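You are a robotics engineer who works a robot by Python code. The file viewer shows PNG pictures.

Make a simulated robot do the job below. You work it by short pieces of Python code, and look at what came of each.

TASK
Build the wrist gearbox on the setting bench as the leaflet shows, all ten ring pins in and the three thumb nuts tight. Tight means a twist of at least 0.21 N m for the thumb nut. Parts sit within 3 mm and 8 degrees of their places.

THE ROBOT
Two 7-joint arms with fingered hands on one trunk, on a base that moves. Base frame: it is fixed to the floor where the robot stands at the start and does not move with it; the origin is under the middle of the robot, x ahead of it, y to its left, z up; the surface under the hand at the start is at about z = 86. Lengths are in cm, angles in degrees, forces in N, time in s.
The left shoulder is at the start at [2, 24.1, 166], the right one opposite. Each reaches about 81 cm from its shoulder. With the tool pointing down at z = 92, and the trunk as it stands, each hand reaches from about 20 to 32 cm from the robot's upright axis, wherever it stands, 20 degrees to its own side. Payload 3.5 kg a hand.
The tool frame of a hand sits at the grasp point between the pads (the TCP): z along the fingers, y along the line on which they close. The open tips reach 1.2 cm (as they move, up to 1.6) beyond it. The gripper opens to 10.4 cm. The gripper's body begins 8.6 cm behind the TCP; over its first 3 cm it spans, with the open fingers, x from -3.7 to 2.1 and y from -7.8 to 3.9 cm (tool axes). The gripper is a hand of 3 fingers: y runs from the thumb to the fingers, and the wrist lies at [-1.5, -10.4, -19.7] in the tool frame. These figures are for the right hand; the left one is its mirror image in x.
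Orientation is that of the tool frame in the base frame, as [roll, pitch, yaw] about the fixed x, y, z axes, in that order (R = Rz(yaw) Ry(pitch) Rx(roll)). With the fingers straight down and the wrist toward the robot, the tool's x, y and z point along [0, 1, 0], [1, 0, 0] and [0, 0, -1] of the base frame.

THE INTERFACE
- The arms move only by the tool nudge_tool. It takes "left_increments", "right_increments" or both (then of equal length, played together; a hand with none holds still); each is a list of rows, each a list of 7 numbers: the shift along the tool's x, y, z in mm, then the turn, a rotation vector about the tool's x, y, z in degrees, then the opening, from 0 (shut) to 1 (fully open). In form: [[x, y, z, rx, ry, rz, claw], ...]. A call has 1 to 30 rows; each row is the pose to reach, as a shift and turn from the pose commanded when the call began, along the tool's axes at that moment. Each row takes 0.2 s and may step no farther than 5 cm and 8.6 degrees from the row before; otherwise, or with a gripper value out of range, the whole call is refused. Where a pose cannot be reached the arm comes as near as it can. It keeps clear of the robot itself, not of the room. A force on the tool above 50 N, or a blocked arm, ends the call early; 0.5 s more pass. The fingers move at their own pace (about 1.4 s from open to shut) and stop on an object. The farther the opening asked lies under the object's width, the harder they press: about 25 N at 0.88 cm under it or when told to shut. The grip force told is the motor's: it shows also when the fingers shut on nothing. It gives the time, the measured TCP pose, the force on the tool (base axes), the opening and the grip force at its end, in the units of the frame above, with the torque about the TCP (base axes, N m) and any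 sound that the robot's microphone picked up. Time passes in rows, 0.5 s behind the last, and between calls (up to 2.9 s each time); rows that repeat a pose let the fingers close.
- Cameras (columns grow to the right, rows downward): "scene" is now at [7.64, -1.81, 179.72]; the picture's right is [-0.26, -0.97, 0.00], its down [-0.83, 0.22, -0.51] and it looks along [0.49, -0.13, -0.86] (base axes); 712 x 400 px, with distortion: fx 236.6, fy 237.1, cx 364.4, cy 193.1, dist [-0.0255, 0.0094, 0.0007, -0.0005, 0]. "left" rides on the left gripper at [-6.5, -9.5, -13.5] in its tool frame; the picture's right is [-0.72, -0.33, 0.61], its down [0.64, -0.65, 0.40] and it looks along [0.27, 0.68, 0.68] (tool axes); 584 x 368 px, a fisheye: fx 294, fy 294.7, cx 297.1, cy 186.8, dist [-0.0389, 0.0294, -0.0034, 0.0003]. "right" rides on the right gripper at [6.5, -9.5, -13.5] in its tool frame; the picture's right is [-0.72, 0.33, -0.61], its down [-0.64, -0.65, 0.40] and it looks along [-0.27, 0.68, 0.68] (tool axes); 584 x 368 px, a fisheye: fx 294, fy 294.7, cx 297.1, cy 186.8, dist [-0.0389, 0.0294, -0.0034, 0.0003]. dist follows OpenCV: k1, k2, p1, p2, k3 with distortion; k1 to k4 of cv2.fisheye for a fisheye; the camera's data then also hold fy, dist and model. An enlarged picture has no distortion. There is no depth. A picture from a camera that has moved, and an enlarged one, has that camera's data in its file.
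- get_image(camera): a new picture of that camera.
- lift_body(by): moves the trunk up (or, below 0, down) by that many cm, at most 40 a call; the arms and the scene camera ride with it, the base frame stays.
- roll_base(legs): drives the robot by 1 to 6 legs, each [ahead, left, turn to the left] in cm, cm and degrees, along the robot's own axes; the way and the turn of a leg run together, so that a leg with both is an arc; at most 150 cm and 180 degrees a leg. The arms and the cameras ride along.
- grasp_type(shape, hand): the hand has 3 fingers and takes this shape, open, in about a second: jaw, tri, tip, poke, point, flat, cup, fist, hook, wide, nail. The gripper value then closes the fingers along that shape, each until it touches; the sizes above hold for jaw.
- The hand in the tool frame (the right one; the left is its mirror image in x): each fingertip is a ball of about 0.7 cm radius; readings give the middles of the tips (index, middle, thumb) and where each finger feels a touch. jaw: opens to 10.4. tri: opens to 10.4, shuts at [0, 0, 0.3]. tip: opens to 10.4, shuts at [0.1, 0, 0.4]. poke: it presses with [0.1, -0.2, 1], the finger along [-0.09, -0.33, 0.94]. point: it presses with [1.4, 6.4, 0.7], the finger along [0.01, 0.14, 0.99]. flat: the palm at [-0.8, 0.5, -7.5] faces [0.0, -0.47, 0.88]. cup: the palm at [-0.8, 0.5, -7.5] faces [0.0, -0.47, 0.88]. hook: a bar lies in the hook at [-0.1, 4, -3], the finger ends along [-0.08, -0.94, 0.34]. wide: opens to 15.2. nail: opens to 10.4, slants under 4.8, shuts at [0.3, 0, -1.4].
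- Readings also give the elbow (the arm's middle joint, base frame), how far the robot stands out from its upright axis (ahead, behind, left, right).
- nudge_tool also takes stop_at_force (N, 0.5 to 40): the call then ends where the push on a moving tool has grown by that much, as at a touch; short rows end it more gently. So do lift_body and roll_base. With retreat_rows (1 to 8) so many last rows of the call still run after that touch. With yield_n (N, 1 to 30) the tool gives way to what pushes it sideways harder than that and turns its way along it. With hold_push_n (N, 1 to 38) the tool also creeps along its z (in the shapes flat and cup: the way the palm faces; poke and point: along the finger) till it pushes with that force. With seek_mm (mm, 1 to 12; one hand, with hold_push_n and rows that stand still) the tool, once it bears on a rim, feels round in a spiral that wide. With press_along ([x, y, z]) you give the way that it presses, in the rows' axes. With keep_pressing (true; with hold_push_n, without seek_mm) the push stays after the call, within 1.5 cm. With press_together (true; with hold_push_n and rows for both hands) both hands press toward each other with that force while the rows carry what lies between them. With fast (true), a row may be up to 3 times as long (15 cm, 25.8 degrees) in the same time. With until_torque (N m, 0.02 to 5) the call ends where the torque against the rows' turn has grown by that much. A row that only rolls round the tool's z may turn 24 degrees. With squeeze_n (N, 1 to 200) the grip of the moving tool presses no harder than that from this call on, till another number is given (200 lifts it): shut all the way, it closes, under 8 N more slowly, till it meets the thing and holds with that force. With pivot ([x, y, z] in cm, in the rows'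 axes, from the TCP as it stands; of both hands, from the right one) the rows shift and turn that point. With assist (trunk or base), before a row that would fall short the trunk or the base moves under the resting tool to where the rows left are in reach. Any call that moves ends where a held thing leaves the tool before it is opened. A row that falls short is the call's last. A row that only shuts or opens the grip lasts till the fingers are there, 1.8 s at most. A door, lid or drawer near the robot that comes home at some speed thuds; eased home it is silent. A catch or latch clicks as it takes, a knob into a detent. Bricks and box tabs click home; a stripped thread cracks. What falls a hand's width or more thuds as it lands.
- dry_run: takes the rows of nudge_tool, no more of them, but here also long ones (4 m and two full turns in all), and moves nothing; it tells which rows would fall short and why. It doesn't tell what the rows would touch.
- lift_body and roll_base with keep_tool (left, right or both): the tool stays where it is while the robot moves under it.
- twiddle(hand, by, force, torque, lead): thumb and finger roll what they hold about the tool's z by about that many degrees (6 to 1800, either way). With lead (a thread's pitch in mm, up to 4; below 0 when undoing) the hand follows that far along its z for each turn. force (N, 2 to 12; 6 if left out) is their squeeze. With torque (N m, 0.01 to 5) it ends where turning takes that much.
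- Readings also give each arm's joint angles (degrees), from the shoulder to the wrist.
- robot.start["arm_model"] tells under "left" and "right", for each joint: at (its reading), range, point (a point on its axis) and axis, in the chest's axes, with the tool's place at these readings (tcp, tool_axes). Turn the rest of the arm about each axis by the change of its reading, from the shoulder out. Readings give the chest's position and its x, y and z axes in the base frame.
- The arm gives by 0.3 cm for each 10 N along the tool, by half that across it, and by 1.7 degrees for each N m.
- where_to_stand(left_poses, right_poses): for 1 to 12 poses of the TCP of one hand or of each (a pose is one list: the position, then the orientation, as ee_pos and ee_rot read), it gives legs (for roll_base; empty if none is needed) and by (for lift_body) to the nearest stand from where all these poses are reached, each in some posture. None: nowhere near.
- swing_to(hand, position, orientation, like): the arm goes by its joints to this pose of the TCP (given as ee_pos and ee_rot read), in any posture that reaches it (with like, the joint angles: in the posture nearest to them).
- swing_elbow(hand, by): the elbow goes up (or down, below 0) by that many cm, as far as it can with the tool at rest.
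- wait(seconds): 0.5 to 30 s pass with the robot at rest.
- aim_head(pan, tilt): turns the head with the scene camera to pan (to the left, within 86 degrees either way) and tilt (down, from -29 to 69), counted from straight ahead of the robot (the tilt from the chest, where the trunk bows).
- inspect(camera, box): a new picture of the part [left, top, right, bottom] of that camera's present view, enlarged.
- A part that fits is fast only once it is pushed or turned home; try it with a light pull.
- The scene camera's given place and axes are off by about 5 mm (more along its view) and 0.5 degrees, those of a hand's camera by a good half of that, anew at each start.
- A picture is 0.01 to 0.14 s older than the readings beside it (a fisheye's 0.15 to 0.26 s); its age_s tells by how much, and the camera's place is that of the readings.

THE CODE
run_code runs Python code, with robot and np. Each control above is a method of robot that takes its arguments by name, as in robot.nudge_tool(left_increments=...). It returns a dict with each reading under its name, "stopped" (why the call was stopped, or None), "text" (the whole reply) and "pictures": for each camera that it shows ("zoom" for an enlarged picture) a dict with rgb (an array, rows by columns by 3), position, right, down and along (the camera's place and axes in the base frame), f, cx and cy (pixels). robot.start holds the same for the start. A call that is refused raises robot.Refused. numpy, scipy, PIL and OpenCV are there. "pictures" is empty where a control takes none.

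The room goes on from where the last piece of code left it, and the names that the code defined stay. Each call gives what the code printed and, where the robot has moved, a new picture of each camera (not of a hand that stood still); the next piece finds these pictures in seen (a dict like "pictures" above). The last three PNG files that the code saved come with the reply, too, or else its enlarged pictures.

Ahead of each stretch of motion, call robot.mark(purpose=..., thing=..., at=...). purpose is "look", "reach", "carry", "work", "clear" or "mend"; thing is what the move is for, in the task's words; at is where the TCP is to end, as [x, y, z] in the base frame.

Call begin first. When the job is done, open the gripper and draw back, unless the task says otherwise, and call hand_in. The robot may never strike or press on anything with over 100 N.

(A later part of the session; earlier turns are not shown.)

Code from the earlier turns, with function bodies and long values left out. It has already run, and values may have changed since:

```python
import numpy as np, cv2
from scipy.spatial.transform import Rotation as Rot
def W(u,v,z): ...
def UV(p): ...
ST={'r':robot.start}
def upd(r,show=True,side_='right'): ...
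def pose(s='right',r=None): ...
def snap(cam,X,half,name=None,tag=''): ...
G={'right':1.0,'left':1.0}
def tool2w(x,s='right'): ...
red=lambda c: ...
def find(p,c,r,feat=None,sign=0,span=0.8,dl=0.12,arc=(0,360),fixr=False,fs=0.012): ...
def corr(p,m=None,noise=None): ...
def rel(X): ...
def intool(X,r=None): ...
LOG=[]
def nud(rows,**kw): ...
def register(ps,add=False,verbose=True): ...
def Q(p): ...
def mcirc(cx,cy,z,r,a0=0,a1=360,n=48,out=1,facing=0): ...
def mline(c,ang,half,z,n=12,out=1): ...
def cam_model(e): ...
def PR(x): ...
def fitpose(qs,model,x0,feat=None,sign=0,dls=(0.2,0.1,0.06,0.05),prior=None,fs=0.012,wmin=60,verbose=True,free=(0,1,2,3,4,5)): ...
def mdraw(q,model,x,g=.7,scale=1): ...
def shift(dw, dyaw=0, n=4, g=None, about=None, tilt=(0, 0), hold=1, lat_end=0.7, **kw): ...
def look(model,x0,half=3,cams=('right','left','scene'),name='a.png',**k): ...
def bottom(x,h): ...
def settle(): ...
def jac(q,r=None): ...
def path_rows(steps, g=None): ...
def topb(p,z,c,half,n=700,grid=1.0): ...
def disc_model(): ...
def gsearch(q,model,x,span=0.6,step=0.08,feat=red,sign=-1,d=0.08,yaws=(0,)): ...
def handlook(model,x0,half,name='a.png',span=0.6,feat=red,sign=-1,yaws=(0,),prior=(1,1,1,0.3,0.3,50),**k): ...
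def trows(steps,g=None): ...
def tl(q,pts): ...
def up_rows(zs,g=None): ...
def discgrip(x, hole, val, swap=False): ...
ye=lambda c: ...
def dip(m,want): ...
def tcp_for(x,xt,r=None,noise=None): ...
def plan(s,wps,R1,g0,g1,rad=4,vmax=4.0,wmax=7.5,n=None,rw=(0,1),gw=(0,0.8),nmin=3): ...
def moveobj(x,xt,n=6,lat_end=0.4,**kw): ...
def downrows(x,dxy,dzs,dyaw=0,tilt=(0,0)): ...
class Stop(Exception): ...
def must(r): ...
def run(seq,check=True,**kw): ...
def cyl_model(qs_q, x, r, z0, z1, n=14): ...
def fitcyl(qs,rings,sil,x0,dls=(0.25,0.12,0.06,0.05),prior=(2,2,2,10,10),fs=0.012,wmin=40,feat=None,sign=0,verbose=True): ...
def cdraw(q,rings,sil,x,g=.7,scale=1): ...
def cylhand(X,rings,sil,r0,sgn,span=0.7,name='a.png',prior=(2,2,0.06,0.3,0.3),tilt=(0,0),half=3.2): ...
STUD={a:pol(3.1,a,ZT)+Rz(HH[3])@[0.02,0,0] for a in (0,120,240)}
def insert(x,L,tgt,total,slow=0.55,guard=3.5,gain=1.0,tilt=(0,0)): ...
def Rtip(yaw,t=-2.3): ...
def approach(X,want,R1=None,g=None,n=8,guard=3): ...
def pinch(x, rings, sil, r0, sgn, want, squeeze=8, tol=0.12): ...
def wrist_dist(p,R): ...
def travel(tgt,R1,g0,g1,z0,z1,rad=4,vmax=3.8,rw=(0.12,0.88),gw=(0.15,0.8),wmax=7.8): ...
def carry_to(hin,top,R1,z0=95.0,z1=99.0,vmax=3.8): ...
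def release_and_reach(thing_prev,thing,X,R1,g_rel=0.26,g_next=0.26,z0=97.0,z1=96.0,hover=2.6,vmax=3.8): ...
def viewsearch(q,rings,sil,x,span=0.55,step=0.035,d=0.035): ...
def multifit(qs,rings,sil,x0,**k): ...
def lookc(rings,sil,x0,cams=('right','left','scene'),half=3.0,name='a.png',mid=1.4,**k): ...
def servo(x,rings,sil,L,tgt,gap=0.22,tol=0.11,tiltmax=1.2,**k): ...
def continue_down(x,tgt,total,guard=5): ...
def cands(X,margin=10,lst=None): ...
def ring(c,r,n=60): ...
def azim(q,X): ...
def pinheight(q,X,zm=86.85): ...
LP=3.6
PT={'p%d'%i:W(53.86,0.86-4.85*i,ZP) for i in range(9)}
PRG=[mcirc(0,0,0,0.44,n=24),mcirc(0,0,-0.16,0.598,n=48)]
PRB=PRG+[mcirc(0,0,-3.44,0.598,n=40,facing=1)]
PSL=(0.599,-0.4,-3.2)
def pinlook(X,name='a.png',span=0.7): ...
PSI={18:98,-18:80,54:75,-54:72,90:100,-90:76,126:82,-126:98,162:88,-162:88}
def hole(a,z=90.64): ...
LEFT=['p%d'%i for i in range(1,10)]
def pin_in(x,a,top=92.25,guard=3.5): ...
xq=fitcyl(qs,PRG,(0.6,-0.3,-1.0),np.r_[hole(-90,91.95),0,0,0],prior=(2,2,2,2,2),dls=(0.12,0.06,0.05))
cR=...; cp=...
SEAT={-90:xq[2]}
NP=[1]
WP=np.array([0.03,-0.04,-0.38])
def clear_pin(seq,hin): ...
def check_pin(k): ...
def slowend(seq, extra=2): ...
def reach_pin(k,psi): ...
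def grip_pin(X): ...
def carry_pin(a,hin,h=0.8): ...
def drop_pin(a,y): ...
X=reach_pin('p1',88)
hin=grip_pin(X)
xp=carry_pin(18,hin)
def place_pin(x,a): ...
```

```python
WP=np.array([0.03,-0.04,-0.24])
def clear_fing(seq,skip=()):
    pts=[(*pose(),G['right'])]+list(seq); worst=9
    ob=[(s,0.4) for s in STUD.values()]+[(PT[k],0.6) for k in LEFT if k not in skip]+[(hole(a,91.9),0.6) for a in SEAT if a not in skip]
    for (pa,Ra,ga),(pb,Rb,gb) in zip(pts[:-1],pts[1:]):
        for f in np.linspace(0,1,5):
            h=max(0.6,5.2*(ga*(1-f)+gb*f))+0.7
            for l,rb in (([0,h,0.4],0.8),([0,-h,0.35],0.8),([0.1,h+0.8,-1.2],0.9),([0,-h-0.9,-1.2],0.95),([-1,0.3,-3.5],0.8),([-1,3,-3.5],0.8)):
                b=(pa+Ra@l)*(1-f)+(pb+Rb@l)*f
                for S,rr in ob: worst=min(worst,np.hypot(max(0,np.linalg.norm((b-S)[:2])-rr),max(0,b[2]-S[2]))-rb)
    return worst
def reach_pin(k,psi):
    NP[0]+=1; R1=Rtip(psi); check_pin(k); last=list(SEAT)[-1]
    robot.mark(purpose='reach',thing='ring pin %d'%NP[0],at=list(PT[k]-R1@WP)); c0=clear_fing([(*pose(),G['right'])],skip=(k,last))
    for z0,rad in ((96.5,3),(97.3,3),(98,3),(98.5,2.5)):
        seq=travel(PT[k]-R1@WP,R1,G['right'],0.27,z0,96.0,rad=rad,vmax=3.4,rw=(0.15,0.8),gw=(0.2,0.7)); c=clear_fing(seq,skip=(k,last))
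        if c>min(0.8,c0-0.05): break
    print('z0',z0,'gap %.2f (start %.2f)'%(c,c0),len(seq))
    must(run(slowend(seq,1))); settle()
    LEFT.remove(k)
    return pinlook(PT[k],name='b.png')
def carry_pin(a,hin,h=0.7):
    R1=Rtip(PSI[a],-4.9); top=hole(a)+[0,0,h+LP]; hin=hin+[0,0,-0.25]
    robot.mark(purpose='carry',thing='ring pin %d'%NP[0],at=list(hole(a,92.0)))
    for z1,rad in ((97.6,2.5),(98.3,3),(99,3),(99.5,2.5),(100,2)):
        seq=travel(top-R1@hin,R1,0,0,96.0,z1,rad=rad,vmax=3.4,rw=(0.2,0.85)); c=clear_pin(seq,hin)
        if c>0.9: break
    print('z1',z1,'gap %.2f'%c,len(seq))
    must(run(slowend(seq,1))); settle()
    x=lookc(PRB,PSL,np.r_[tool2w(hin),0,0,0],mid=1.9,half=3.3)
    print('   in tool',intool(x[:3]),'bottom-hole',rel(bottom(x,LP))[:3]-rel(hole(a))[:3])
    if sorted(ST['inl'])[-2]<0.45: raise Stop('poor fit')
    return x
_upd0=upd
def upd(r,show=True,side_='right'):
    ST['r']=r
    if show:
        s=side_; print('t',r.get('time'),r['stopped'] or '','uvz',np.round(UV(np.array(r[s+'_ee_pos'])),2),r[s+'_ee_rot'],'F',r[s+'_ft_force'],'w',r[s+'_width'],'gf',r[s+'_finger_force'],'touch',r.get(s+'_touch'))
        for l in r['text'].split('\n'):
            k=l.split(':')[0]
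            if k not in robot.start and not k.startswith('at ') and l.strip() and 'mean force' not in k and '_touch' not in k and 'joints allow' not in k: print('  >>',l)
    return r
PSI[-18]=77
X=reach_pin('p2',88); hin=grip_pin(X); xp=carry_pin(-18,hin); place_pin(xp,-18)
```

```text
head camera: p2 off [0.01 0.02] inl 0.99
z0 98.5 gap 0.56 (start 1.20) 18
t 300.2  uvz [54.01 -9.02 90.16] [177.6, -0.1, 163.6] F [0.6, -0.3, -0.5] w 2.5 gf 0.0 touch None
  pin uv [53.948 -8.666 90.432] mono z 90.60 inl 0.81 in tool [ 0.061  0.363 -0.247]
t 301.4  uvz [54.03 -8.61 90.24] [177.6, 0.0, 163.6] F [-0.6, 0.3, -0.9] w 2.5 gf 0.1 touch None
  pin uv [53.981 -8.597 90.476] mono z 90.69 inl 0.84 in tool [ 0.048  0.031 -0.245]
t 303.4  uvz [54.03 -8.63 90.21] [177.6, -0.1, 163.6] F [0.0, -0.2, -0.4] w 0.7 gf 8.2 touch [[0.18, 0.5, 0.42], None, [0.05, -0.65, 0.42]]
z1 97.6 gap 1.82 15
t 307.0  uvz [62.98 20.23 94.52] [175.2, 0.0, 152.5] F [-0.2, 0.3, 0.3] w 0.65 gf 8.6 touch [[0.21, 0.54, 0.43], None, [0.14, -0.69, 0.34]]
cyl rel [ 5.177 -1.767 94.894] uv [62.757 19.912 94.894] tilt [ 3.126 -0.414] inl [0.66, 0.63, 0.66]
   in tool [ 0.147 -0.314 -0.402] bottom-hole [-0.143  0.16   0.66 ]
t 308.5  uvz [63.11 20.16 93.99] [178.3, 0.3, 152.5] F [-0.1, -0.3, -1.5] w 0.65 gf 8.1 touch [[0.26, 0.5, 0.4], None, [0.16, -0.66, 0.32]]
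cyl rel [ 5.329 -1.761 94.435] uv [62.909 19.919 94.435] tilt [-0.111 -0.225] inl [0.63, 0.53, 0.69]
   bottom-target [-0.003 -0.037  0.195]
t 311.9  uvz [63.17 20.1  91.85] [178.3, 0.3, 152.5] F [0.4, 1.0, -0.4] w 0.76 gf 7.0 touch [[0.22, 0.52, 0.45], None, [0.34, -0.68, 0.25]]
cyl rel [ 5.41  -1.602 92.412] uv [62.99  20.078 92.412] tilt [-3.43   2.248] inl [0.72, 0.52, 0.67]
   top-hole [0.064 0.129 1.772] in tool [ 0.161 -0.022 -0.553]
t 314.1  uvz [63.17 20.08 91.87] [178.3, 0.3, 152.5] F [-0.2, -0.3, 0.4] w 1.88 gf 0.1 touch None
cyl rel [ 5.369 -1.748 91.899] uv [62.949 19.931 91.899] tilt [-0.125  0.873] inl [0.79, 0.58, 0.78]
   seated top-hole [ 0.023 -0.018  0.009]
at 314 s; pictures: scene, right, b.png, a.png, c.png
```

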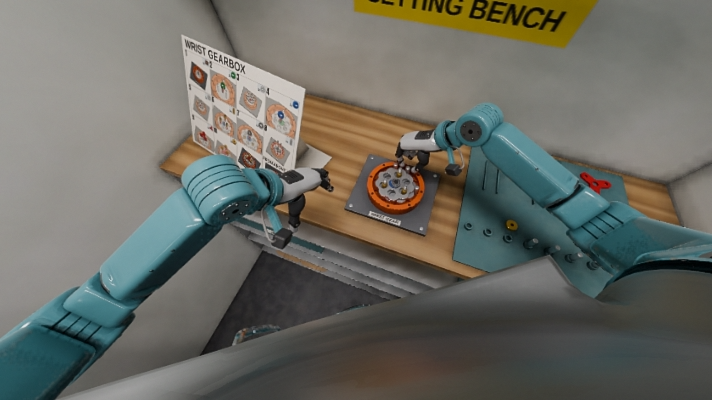

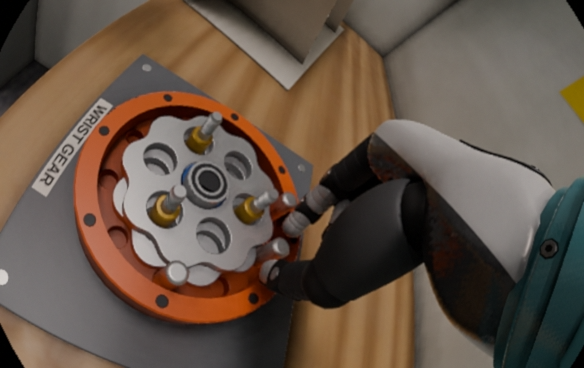

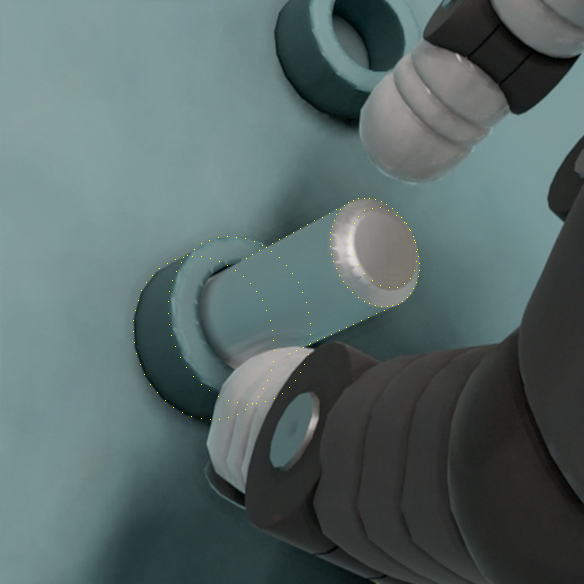

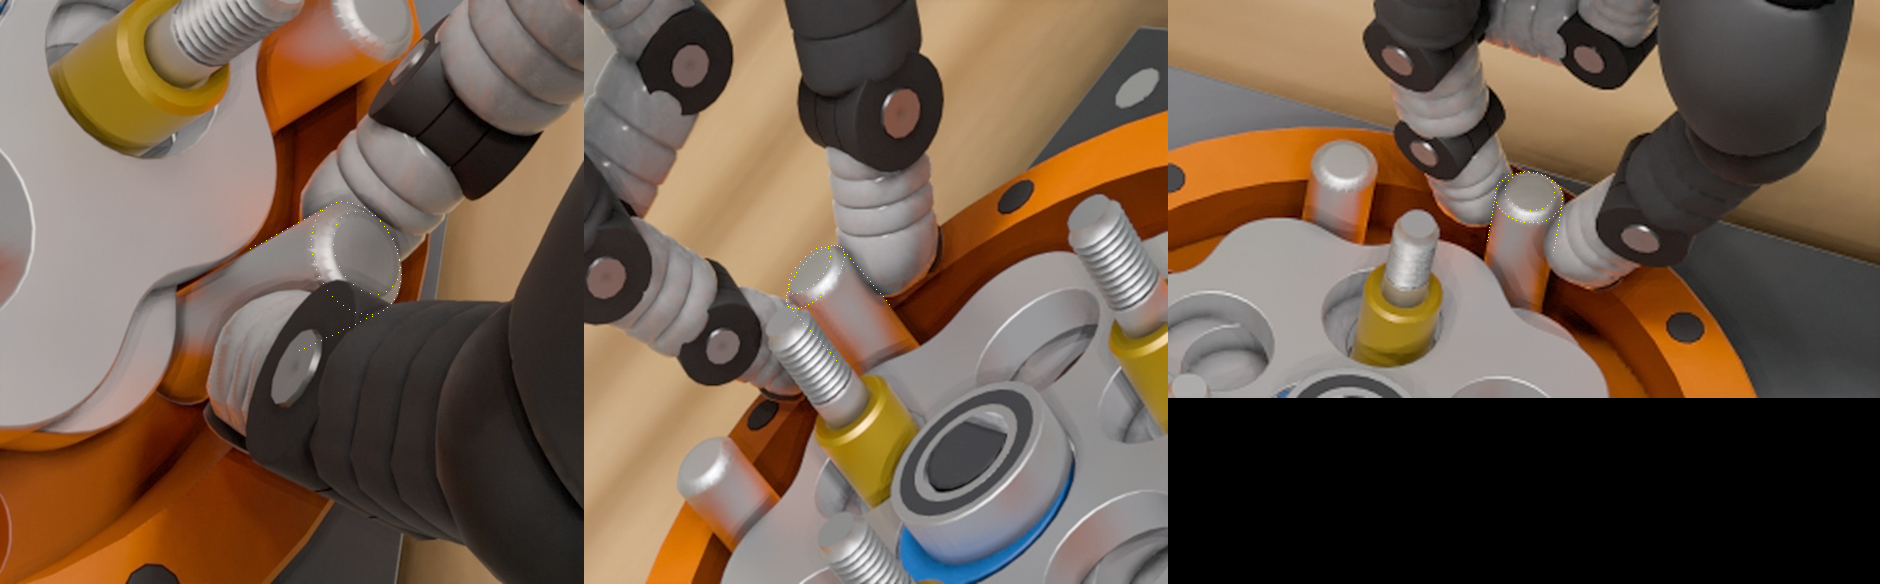

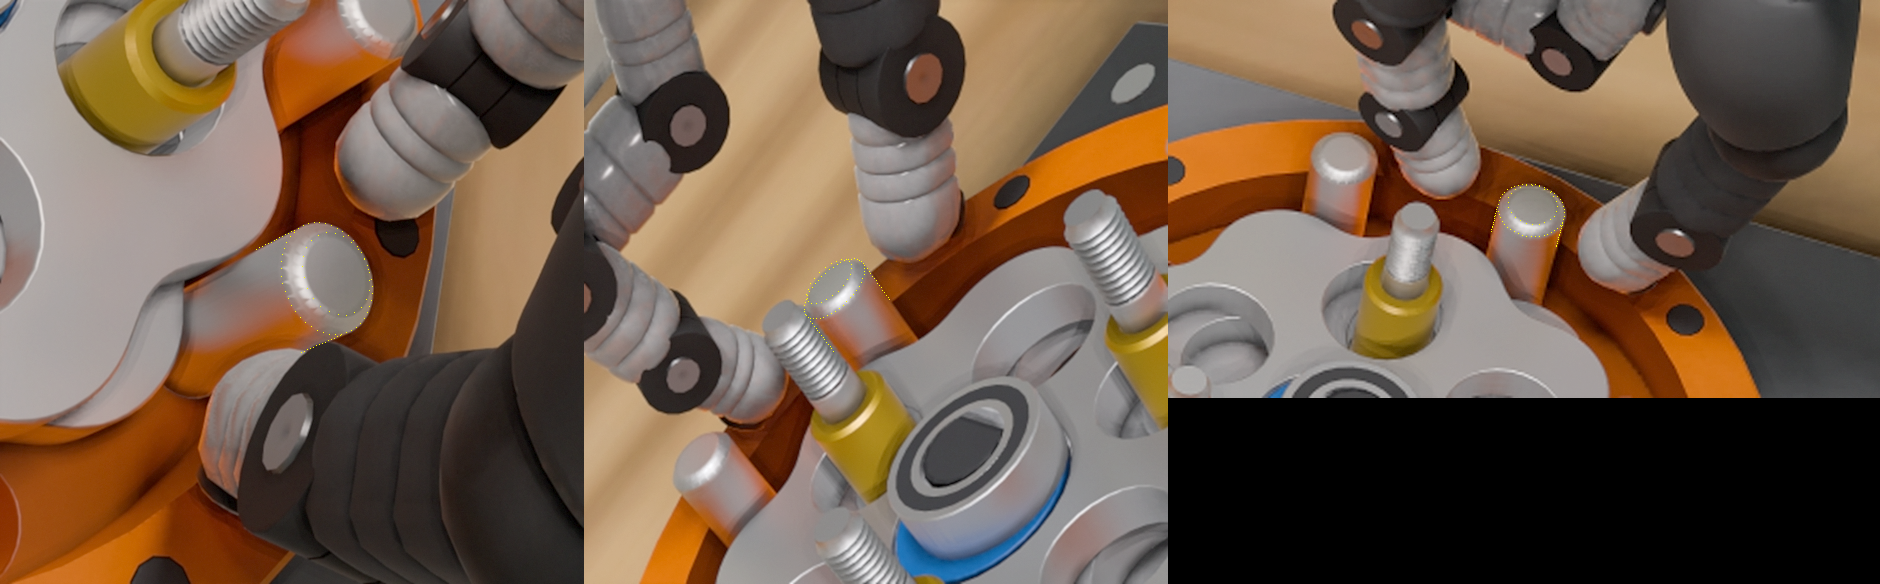

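```python
def reach_pin(k,psi):
    NP[0]+=1; R1=Rtip(psi); check_pin(k); last=list(SEAT)[-1]; sk=tuple(LEFT)+(last,)
    robot.mark(purpose='reach',thing='ring pin %d'%NP[0],at=list(PT[k]-R1@WP)); c0=clear_fing([(*pose(),G['right'])],skip=sk)
    for z0,rad in ((96.5,3),(97.3,3),(98,3),(98.5,2.5)):
        seq=travel(PT[k]-R1@WP,R1,G['right'],0.27,z0,96.0,rad=rad,vmax=3.4,rw=(0.15,0.8),gw=(0.2,0.7)); c=clear_fing(seq,skip=sk)
        if c>min(0.8,c0-0.05): break
    c2=clear_fing(seq,skip=(k,last)); print('z0',z0,'gap %.2f (start %.2f) all %.2f'%(c,c0,c2),len(seq))
    if c2<0.4: raise Stop('path too close')
    must(run(slowend(seq,1))); settle()
    LEFT.remove(k)
    return pinlook(PT[k],name='b.png')
def carry_pin(a,hin,h=0.8):
    R1=Rtip(PSI[a],-3.2); top=hole(a)+[0,0,h+LP]; hin=hin+[0,0,-0.25]
    robot.mark(purpose='carry',thing='ring pin %d'%NP[0],at=list(hole(a,92.0)))
    for z1,rad in ((97.6,2.5),(98.3,3),(99,3),(99.5,2.5),(100,2)):
        seq=travel(top-R1@hin,R1,0,0,96.0,z1,rad=rad,vmax=3.4,rw=(0.2,0.85)); c=clear_pin(seq,hin)
        if c>0.9: break
    print('z1',z1,'gap %.2f'%c,len(seq))
    if c<0.6: raise Stop('path too close')
    must(run(slowend(seq,1))); settle()
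    x=lookc(PRB,PSL,np.r_[tool2w(hin),0,0,0],mid=1.9,half=3.3)
    print('   in tool',intool(x[:3]),'bottom-hole',rel(bottom(x,LP))[:3]-rel(hole(a))[:3])
    if sorted(ST['inl'])[-2]<0.45: raise Stop('poor fit')
    return x
def grip_pin(X):
    m=intool(X); d=m-WP
    if ST['f_inl']<0.55 or np.abs(d).max()>0.7: raise Stop('pin not where expected')
    if abs(d[0])>0.12 or abs(d[1])>0.28 or d[2]>0.18 or d[2]<-0.25:
        d=d*[0.85,0.7,0.85]; must(nud(trows([d*0.6,d]),stop_at_force=3)); settle()
        X=pinlook(X,name='b.png'); m=intool(X); d=m-WP
        if ST['f_inl']<0.55 or abs(d[0])>0.2 or abs(d[1])>0.35 or d[2]>0.25 or d[2]<-0.35: raise Stop('not centred')
    r=must(nud([[0,0,0,0,0,0,0.0]],squeeze_n=8))
    if not(r['right_finger_force']>2.5 and r['right_width']>0.4): raise Stop('no grip')
    return np.array([m[0]*1.4,-0.07,m[2]+0.12])
X=reach_pin('p3',85); hin=grip_pin(X); xp=carry_pin(-54,hin); place_pin(xp,-54)
```

```text
head camera: p3 off [0.01 0.03] inl 1.00
z0 96.5 gap 0.34 (start 0.34) all 0.34 17
Traceback (most recent call last):
  File "code136", line 35, in <module>
    X=reach_pin('p3',85); hin=grip_pin(X); xp=carry_pin(-54,hin); place_pin(xp,-54)
  File "code136", line 8, in reach_pin
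    if c2<0.4: raise Stop('path too close')
               ^^^^^^^^^^^^^^^^^^^^^^^^^^^^
Stop: path too close
at 314 s; pictures: 1274_zoom.png
```

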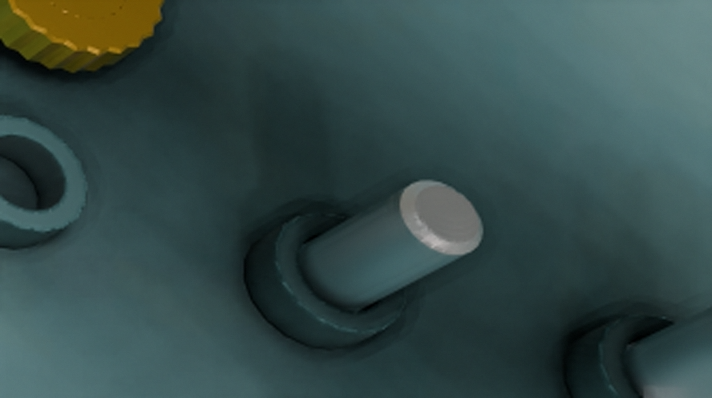

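```python
def clear_fing(seq,skip=()):
    pts=[(*pose(),G['right'])]+list(seq); worst=9; ps=pts[0][0]
    ob=[(s,0.4) for s in STUD.values()]+[(PT[k],0.6) for k in LEFT if k not in skip]+[(hole(a,91.9),0.6) for a in SEAT if a not in skip]
    for (pa,Ra,ga),(pb,Rb,gb) in zip(pts[:-1],pts[1:]):
        for f in np.linspace(0,1,5):
            if np.linalg.norm((pa*(1-f)+pb*f-ps)[:2])<0.1: continue
            h=max(0.6,5.2*(ga*(1-f)+gb*f))+0.7
            for l,rb in (([0,h,0.4],0.8),([0,-h,0.35],0.8),([0.1,h+0.8,-1.2],0.9),([0,-h-0.9,-1.2],0.95),([-1,0.3,-3.5],0.8),([-1,3,-3.5],0.8)):
                b=(pa+Ra@l)*(1-f)+(pb+Rb@l)*f
                for S,rr in ob: worst=min(worst,np.hypot(max(0,np.linalg.norm((b-S)[:2])-rr),max(0,b[2]-S[2]))-rb)
    return worst
NP[0]=3
X=reach_pin('p3',85); hin=grip_pin(X); xp=carry_pin(-54,hin); place_pin(xp,-54)
```

```text
head camera: p3 off [0.01 0.03] inl 1.00
z0 96.5 gap 1.37 (start 9.00) all 0.58 17
t 318.0  uvz [ 53.81 -13.55  90.22] [177.8, 0.1, 160.2] F [0.0, -0.2, -0.4] w 2.69 gf 0.1 touch None
  pin uv [ 54.009 -13.542  90.421] mono z 90.58 inl 0.84 in tool [-0.2    0.049 -0.209]
t 319.1  uvz [ 54.   -13.67  90.14] [177.8, 0.1, 160.2] F [0.4, -1.0, -0.5] w 2.69 gf 0.0 touch None
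  pin uv [ 53.932 -13.479  90.452] mono z 90.64 inl 0.82 in tool [ 0.088  0.205 -0.305]
t 321.1  uvz [ 53.98 -13.68  90.12] [177.8, 0.1, 160.2] F [0.5, -0.1, -0.1] w 0.76 gf 8.1 touch [[0.1, 0.65, 0.37], None, [0.09, -0.6, 0.34]]
z1 97.6 gap 1.94 16
t 325.0  uvz [60.87 17.35 94.95] [176.5, -0.2, 147.5] F [-0.1, 0.3, -0.7] w 0.5 gf 7.6 touch [[0.14, 0.64, 0.38], None, [-0.02, -0.56, 0.32]]
cyl rel [ 3.273 -4.241 95.149] uv [60.855 17.436 95.149] tilt [-2.306  1.176] inl [0.66, 0.63, 0.62]
   in tool [ 0.052  0.102 -0.203] bottom-hole [-0.113  0.144  0.913]
t 326.5  uvz [61.1  17.03 93.98] [174.0, 0.4, 147.4] F [1.7, -0.2, -0.6] w 0.57 gf 7.5 touch [[0.08, 0.55, 0.38], None, [0.04, -0.59, 0.31]]
cyl rel [ 3.393 -4.583 94.348] uv [60.976 17.095 94.348] tilt [ 0.21  -0.171] inl [0.67, 0.59, 0.63]
   bottom-target [ 0.093 -0.039  0.108]
t 329.6  uvz [60.86 16.95 91.91] [173.9, 0.4, 147.4] F [0.2, 1.0, 0.4] w 0.6 gf 8.1 touch [[0.12, 0.66, 0.39], None, [0.09, -0.59, 0.33]]
cyl rel [ 3.361 -4.676 92.226] uv [60.944 17.001 92.226] tilt [1.615 1.221] inl [0.65, 0.55, 0.46]
   top-hole [ 0.049 -0.146  1.586] in tool [-0.06   0.092 -0.288]
t 331.8  uvz [60.88 16.94 91.94] [173.9, 0.4, 147.4] F [0.3, -0.5, -0.3] w 1.85 gf 0.0 touch None
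cyl rel [ 3.35  -4.539 91.901] uv [60.933 17.138 91.901] tilt [0.038 0.777] inl [0.76, 0.74, 0.75]
   seated top-hole [ 0.039 -0.009  0.011]
at 332 s; pictures: scene, right, b.png, a.png, c.png
```

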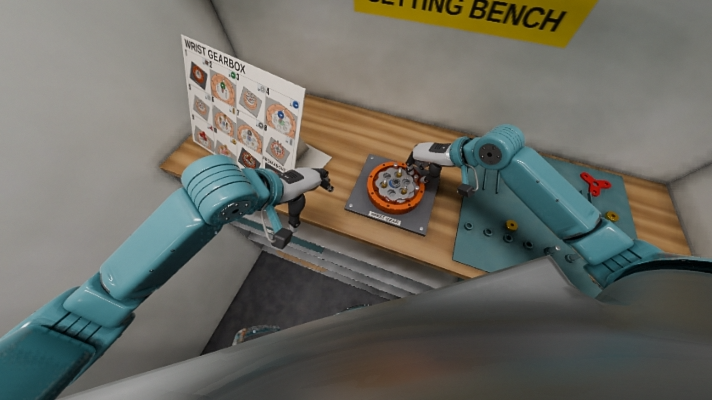

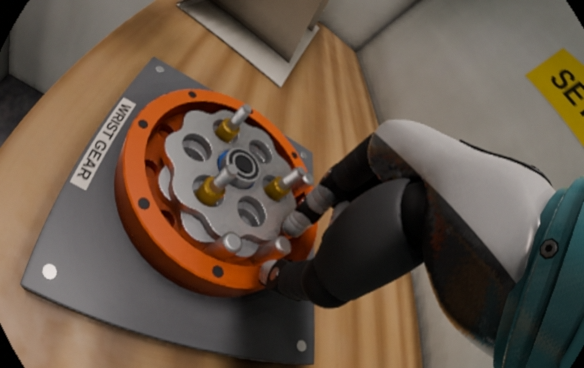

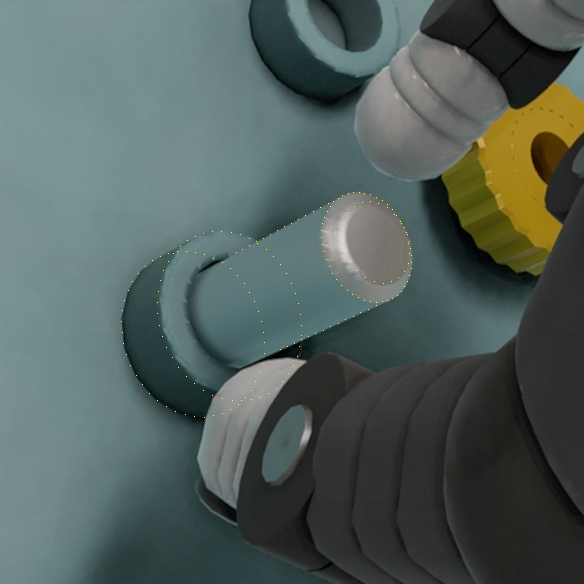

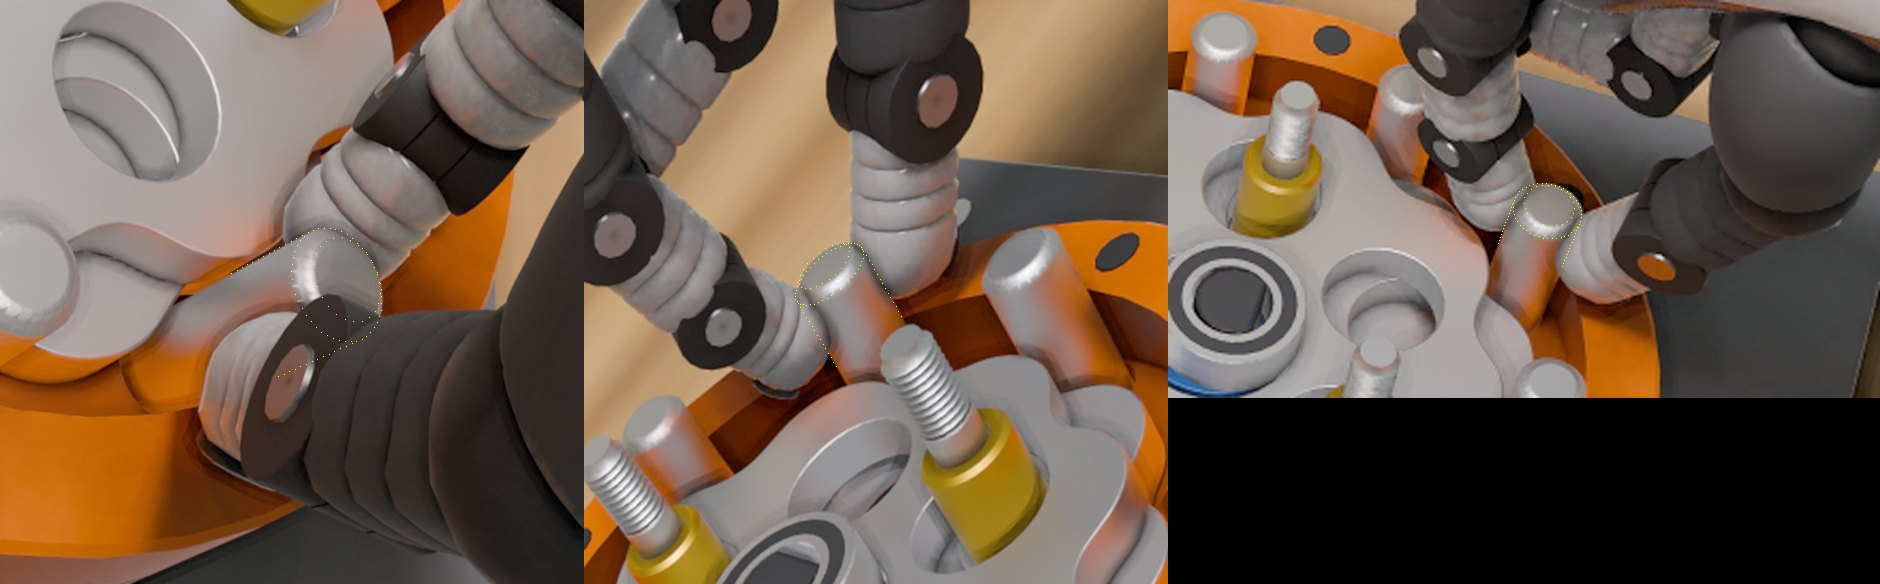

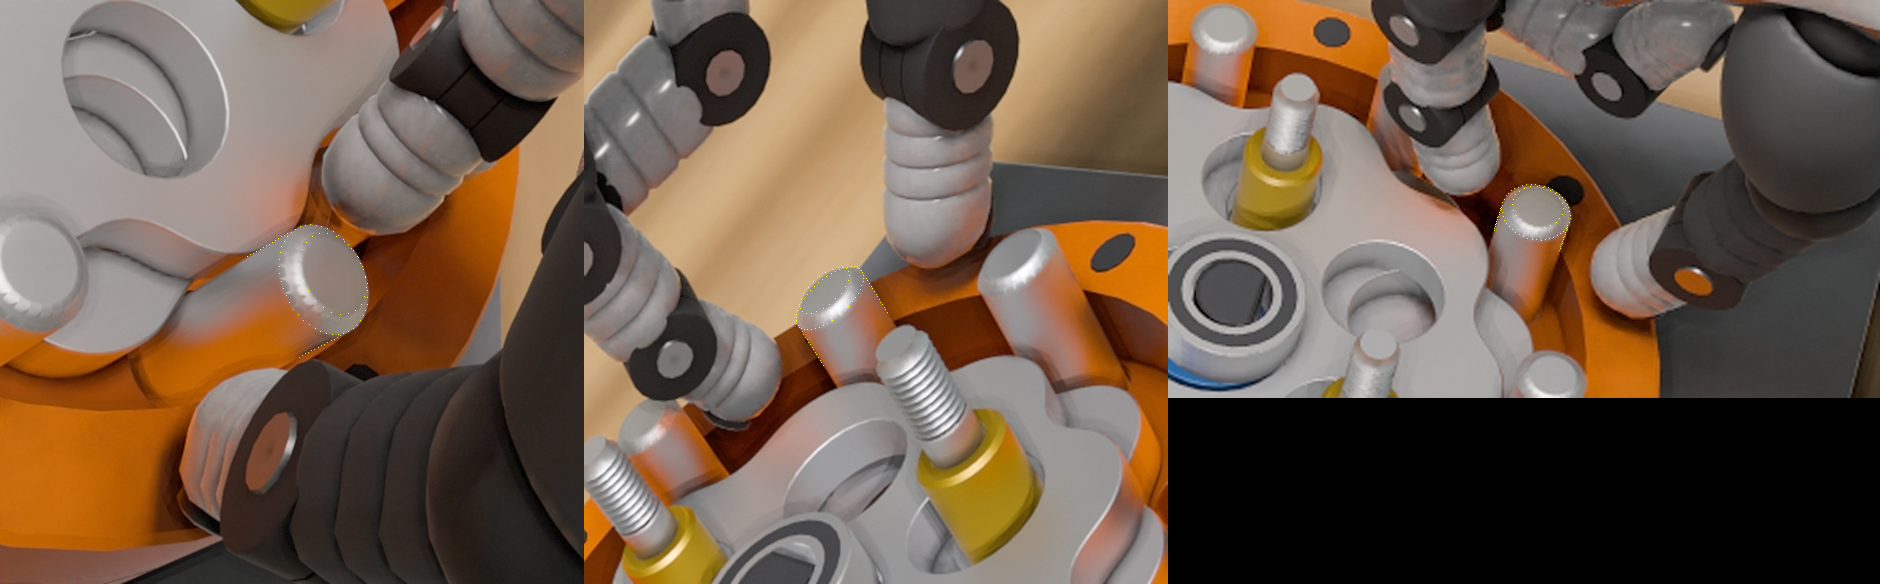

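```python
BIAS=W(0.11,0.12,0)
def reach_pin(k,psi):
    NP[0]+=1; R1=Rtip(psi); check_pin(k); last=list(SEAT)[-1]; sk=tuple(LEFT)+(last,); tg=PT[k]+BIAS-R1@WP
    robot.mark(purpose='reach',thing='ring pin %d'%NP[0],at=list(tg))
    for z0,rad in ((96.5,3),(97.3,3),(98,3),(98.5,2.5)):
        seq=travel(tg,R1,G['right'],0.27,z0,96.0,rad=rad,vmax=3.4,rw=(0.15,0.8),gw=(0.2,0.7)); c=clear_fing(seq,skip=sk)
        if c>0.85: break
    c2=clear_fing(seq,skip=(k,last)); print('z0',z0,'gap %.2f all %.2f'%(c,c2),len(seq))
    if c2<0.4: NP[0]-=1; raise Stop('path too close')
    must(run(slowend(seq,1))); settle()
    LEFT.remove(k)
    return pinlook(PT[k],name='b.png')
X=reach_pin('p4',80); hin=grip_pin(X); xp=carry_pin(54,hin); place_pin(xp,54)
```

```text
head camera: p4 off [0.02 0.02] inl 0.93
z0 96.5 gap 1.49 all 0.72 18
t 335.8  uvz [ 54.25 -18.21  90.25] [177.8, -0.1, 155.5] F [-0.3, 1.0, -1.3] w 2.35 gf 0.0 touch None
  pin uv [ 53.943 -18.384  90.397] mono z 90.54 inl 0.79 in tool [ 0.271 -0.204 -0.144]
t 337.1  uvz [ 53.98 -18.19  90.34] [177.8, -0.1, 155.4] F [1.1, 0.4, 0.4] w 2.35 gf 0.1 touch None
  pin uv [ 54.076 -18.496  90.403] mono z 90.55 inl 0.74 in tool [-0.158 -0.277 -0.064]
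t 339.1  uvz [ 53.98 -18.19  90.34] [177.8, -0.1, 155.4] F [-0.5, -0.2, 0.8] w 0.52 gf 7.7 touch [[0.1, 0.43, 0.46], None, [0.05, -0.77, 0.28]]
z1 98.3 gap 0.97 21
t 343.7  uvz [60.67 26.21 94.75] [176.9, 0.2, 150.7] F [-0.4, -0.7, -0.5] w 0.65 gf 7.9 touch [[0.05, 0.32, 0.41], None, [0.08, -0.78, 0.36]]
cyl rel [ 3.104  4.329 95.008] uv [60.679 26.007 95.008] tilt [-0.823  1.159] inl [0.76, 0.52, 0.72]
   in tool [-0.054 -0.17  -0.298] bottom-hole [-0.28  -0.253  0.769]
t 345.0  uvz [60.8  26.44 94.32] [175.7, 0.8, 150.6] F [0.3, 0.7, -0.7] w 0.65 gf 7.9 touch [[0.12, 0.38, 0.43], None, [-0.04, -0.76, 0.34]]
cyl rel [ 3.304  4.456 94.534] uv [60.879 26.133 94.534] tilt [0.249 0.043] inl [0.76, 0.5, 0.66]
   bottom-target [-0.011 -0.059  0.294]
t 348.4  uvz [60.86 26.44 91.96] [175.7, 0.8, 150.6] F [-0.6, 0.3, 1.6] w 0.61 gf 7.9 touch [[0.06, 0.51, 0.39], None, [0.13, -0.98, 0.47]]
cyl rel [ 3.204  4.589 92.204] uv [60.778 26.266 92.204] tilt [-2.591 -0.697] inl [0.68, 0.42, 0.62]
   top-hole [-0.108  0.058  1.564] in tool [ 0.029 -0.174 -0.268]
t 350.4  uvz [60.74 26.48 91.99] [175.5, 0.9, 150.6] F [-0.1, 1.6, 3.2] w 2.45 gf 0.1 touch [None, None, [0.13, -2.64, 1.16]]
cyl rel [ 3.299  4.528 91.904] uv [60.873 26.206 91.904] tilt [-0.136  0.19 ] inl [0.84, 0.73, 0.78]
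   seated top-hole [-0.013 -0.002  0.014]
at 350 s; pictures: scene, right, b.png, a.png, c.png
```

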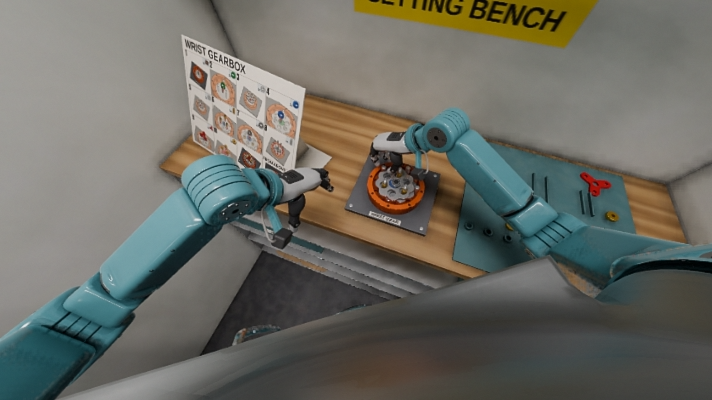

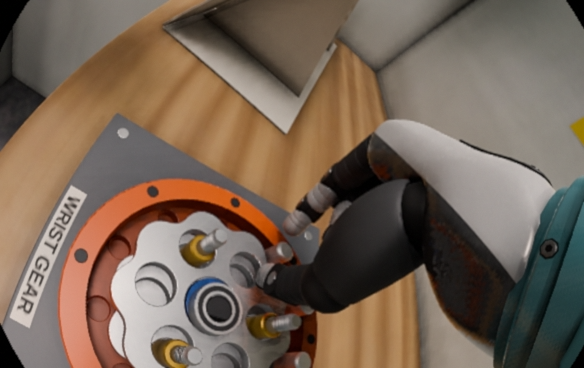

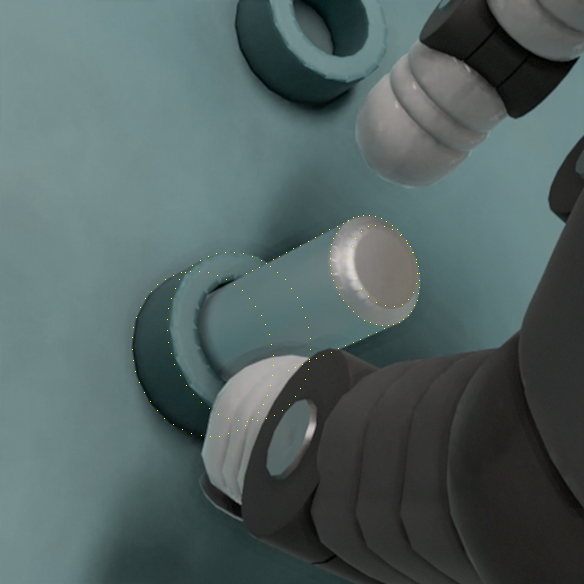

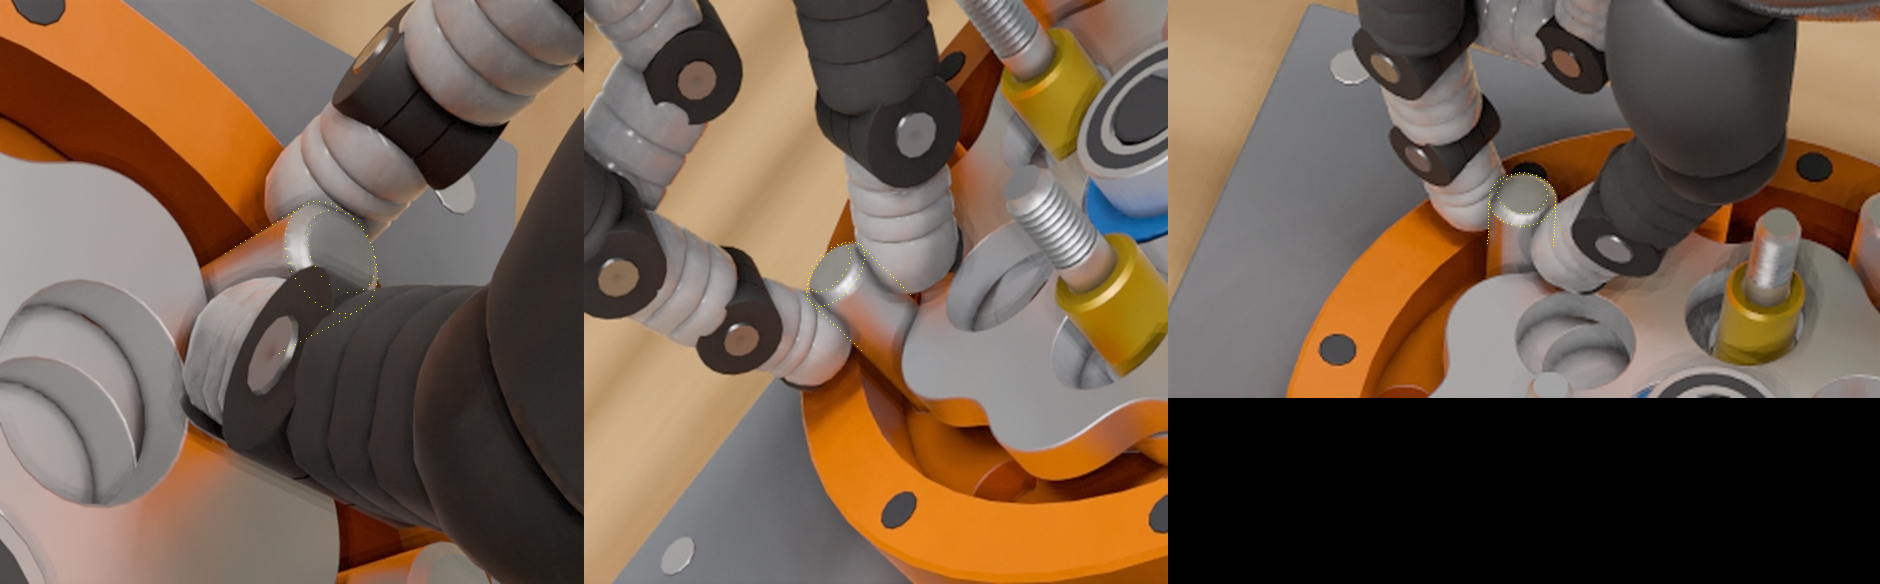

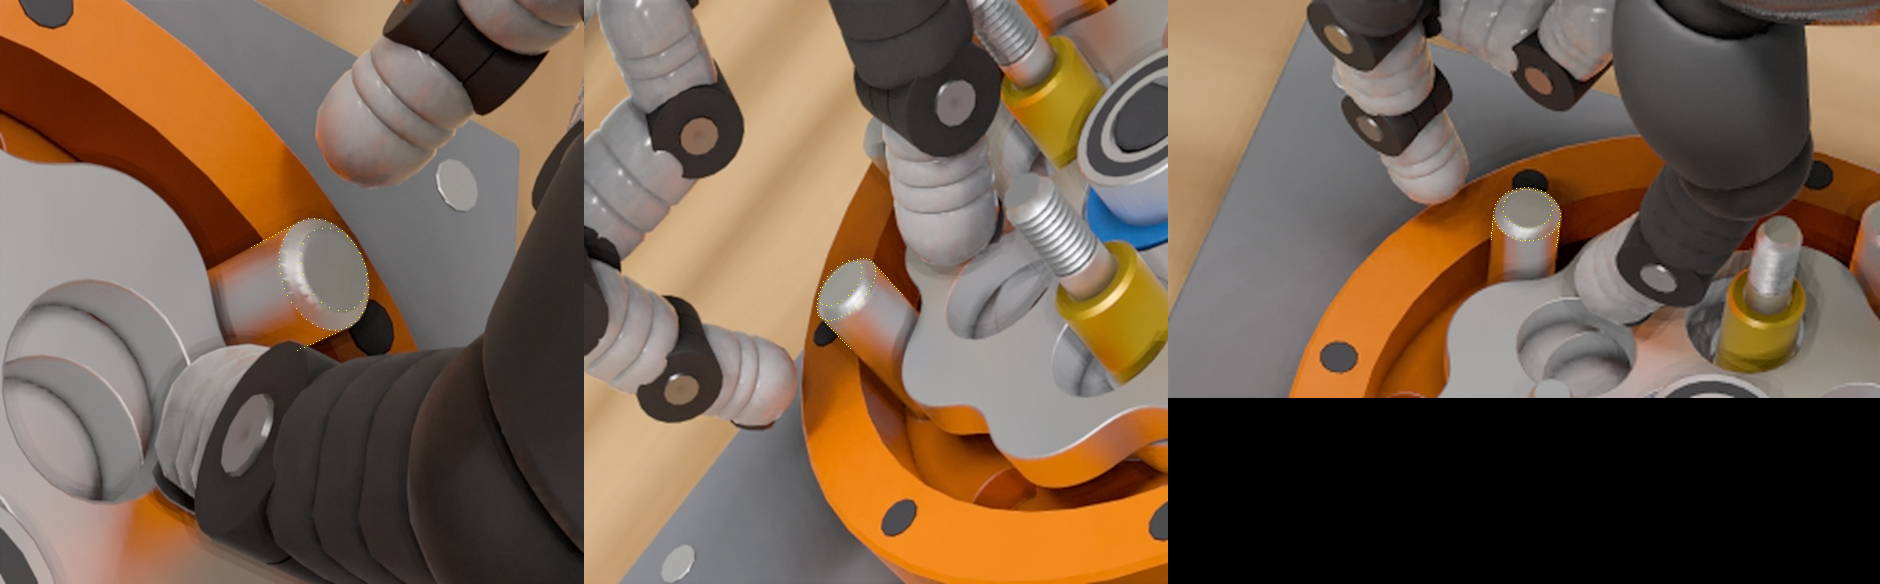

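```python
def place_pin(x,a):
    x=servo(x,PRB,PSL,LP,hole(a),gap=0.2,tol=0.12,mid=1.9,half=3.3)
    top=float(np.clip(92.08-intool(x[:3])[2],92.28,92.42))
    r,y=pin_in(x,a,top=top)
    if r['stopped'] and y[2]>92.5: raise Stop(r['stopped'])
    drop_pin(a,y)
BIAS=W(0.10,0.06,0)
X=reach_pin('p5',80); hin=grip_pin(X); xp=carry_pin(90,hin); place_pin(xp,90)
```

```text
head camera: p5 off [-0.25 -0.11] inl 0.60
z0 96.5 gap 1.47 all 0.67 23
t 355.6  uvz [ 54.03 -23.36  90.28] [178.2, 0.2, 155.2] F [0.6, -0.3, -0.2] w 2.33 gf 0.1 touch None
  pin uv [ 54.108 -23.235  90.432] mono z 90.61 inl 0.76 in tool [-0.059  0.149 -0.147]
t 357.6  uvz [ 54.03 -23.38  90.26] [178.0, 0.1, 155.3] F [0.1, 0.1, -0.5] w 0.66 gf 8.0 touch [[0.15, 0.53, 0.45], None, [0.06, -0.55, 0.34]]
z1 98.3 gap 0.95 23
t 362.7  uvz [57.48 27.39 94.84] [176.6, -0.2, 175.3] F [-0.1, 0.1, -1.1] w 0.67 gf 7.8 touch [[0.1, 0.57, 0.37], None, [0.0, -0.65, 0.27]]
cyl rel [-0.011  5.747 95.069] uv [57.563 27.422 95.069] tilt [-1.54  1.47] inl [0.71, 0.52, 0.63]
   in tool [-0.094  0.029 -0.238] bottom-hole [-0.123  0.051  0.831]
t 364.1  uvz [57.47 27.25 94.09] [175.2, 1.8, 175.3] F [0.0, -0.4, -1.3] w 0.67 gf 8.0 touch [[0.1, 0.66, 0.33], None, [0.07, -0.56, 0.32]]
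cyl rel [-0.044  5.518 94.397] uv [57.53  27.193 94.397] tilt [ 1.446 -0.079] inl [0.71, 0.55, 0.63]
   bottom-target [-0.059  0.009  0.158]
t 367.0  uvz [57.51 27.21 92.17] [175.4, 1.8, 175.3] F [0.5, -0.1, -0.7] w 0.57 gf 8.4 touch [[0.14, 0.57, 0.34], None, [0.13, -0.66, 0.43]]
cyl rel [-0.02   5.529 92.475] uv [57.554 27.204 92.475] tilt [ 1.146 -0.335] inl [0.66, 0.49, 0.31]
   top-hole [-0.04  -0.071  1.835] in tool [-0.053  0.018 -0.313]
t 369.4  uvz [57.59 27.27 92.22] [175.2, 1.7, 175.2] F [0.4, 0.5, -0.2] w 1.74 gf 0.0 touch None
cyl rel [ 0.001  5.593 91.906] uv [57.575 27.268 91.906] tilt [-0.17  -0.166] inl [0.83, 0.8, 0.73]
   seated top-hole [-0.019 -0.007  0.016]
at 369 s; pictures: scene, right, b.png, a.png, c.png
```

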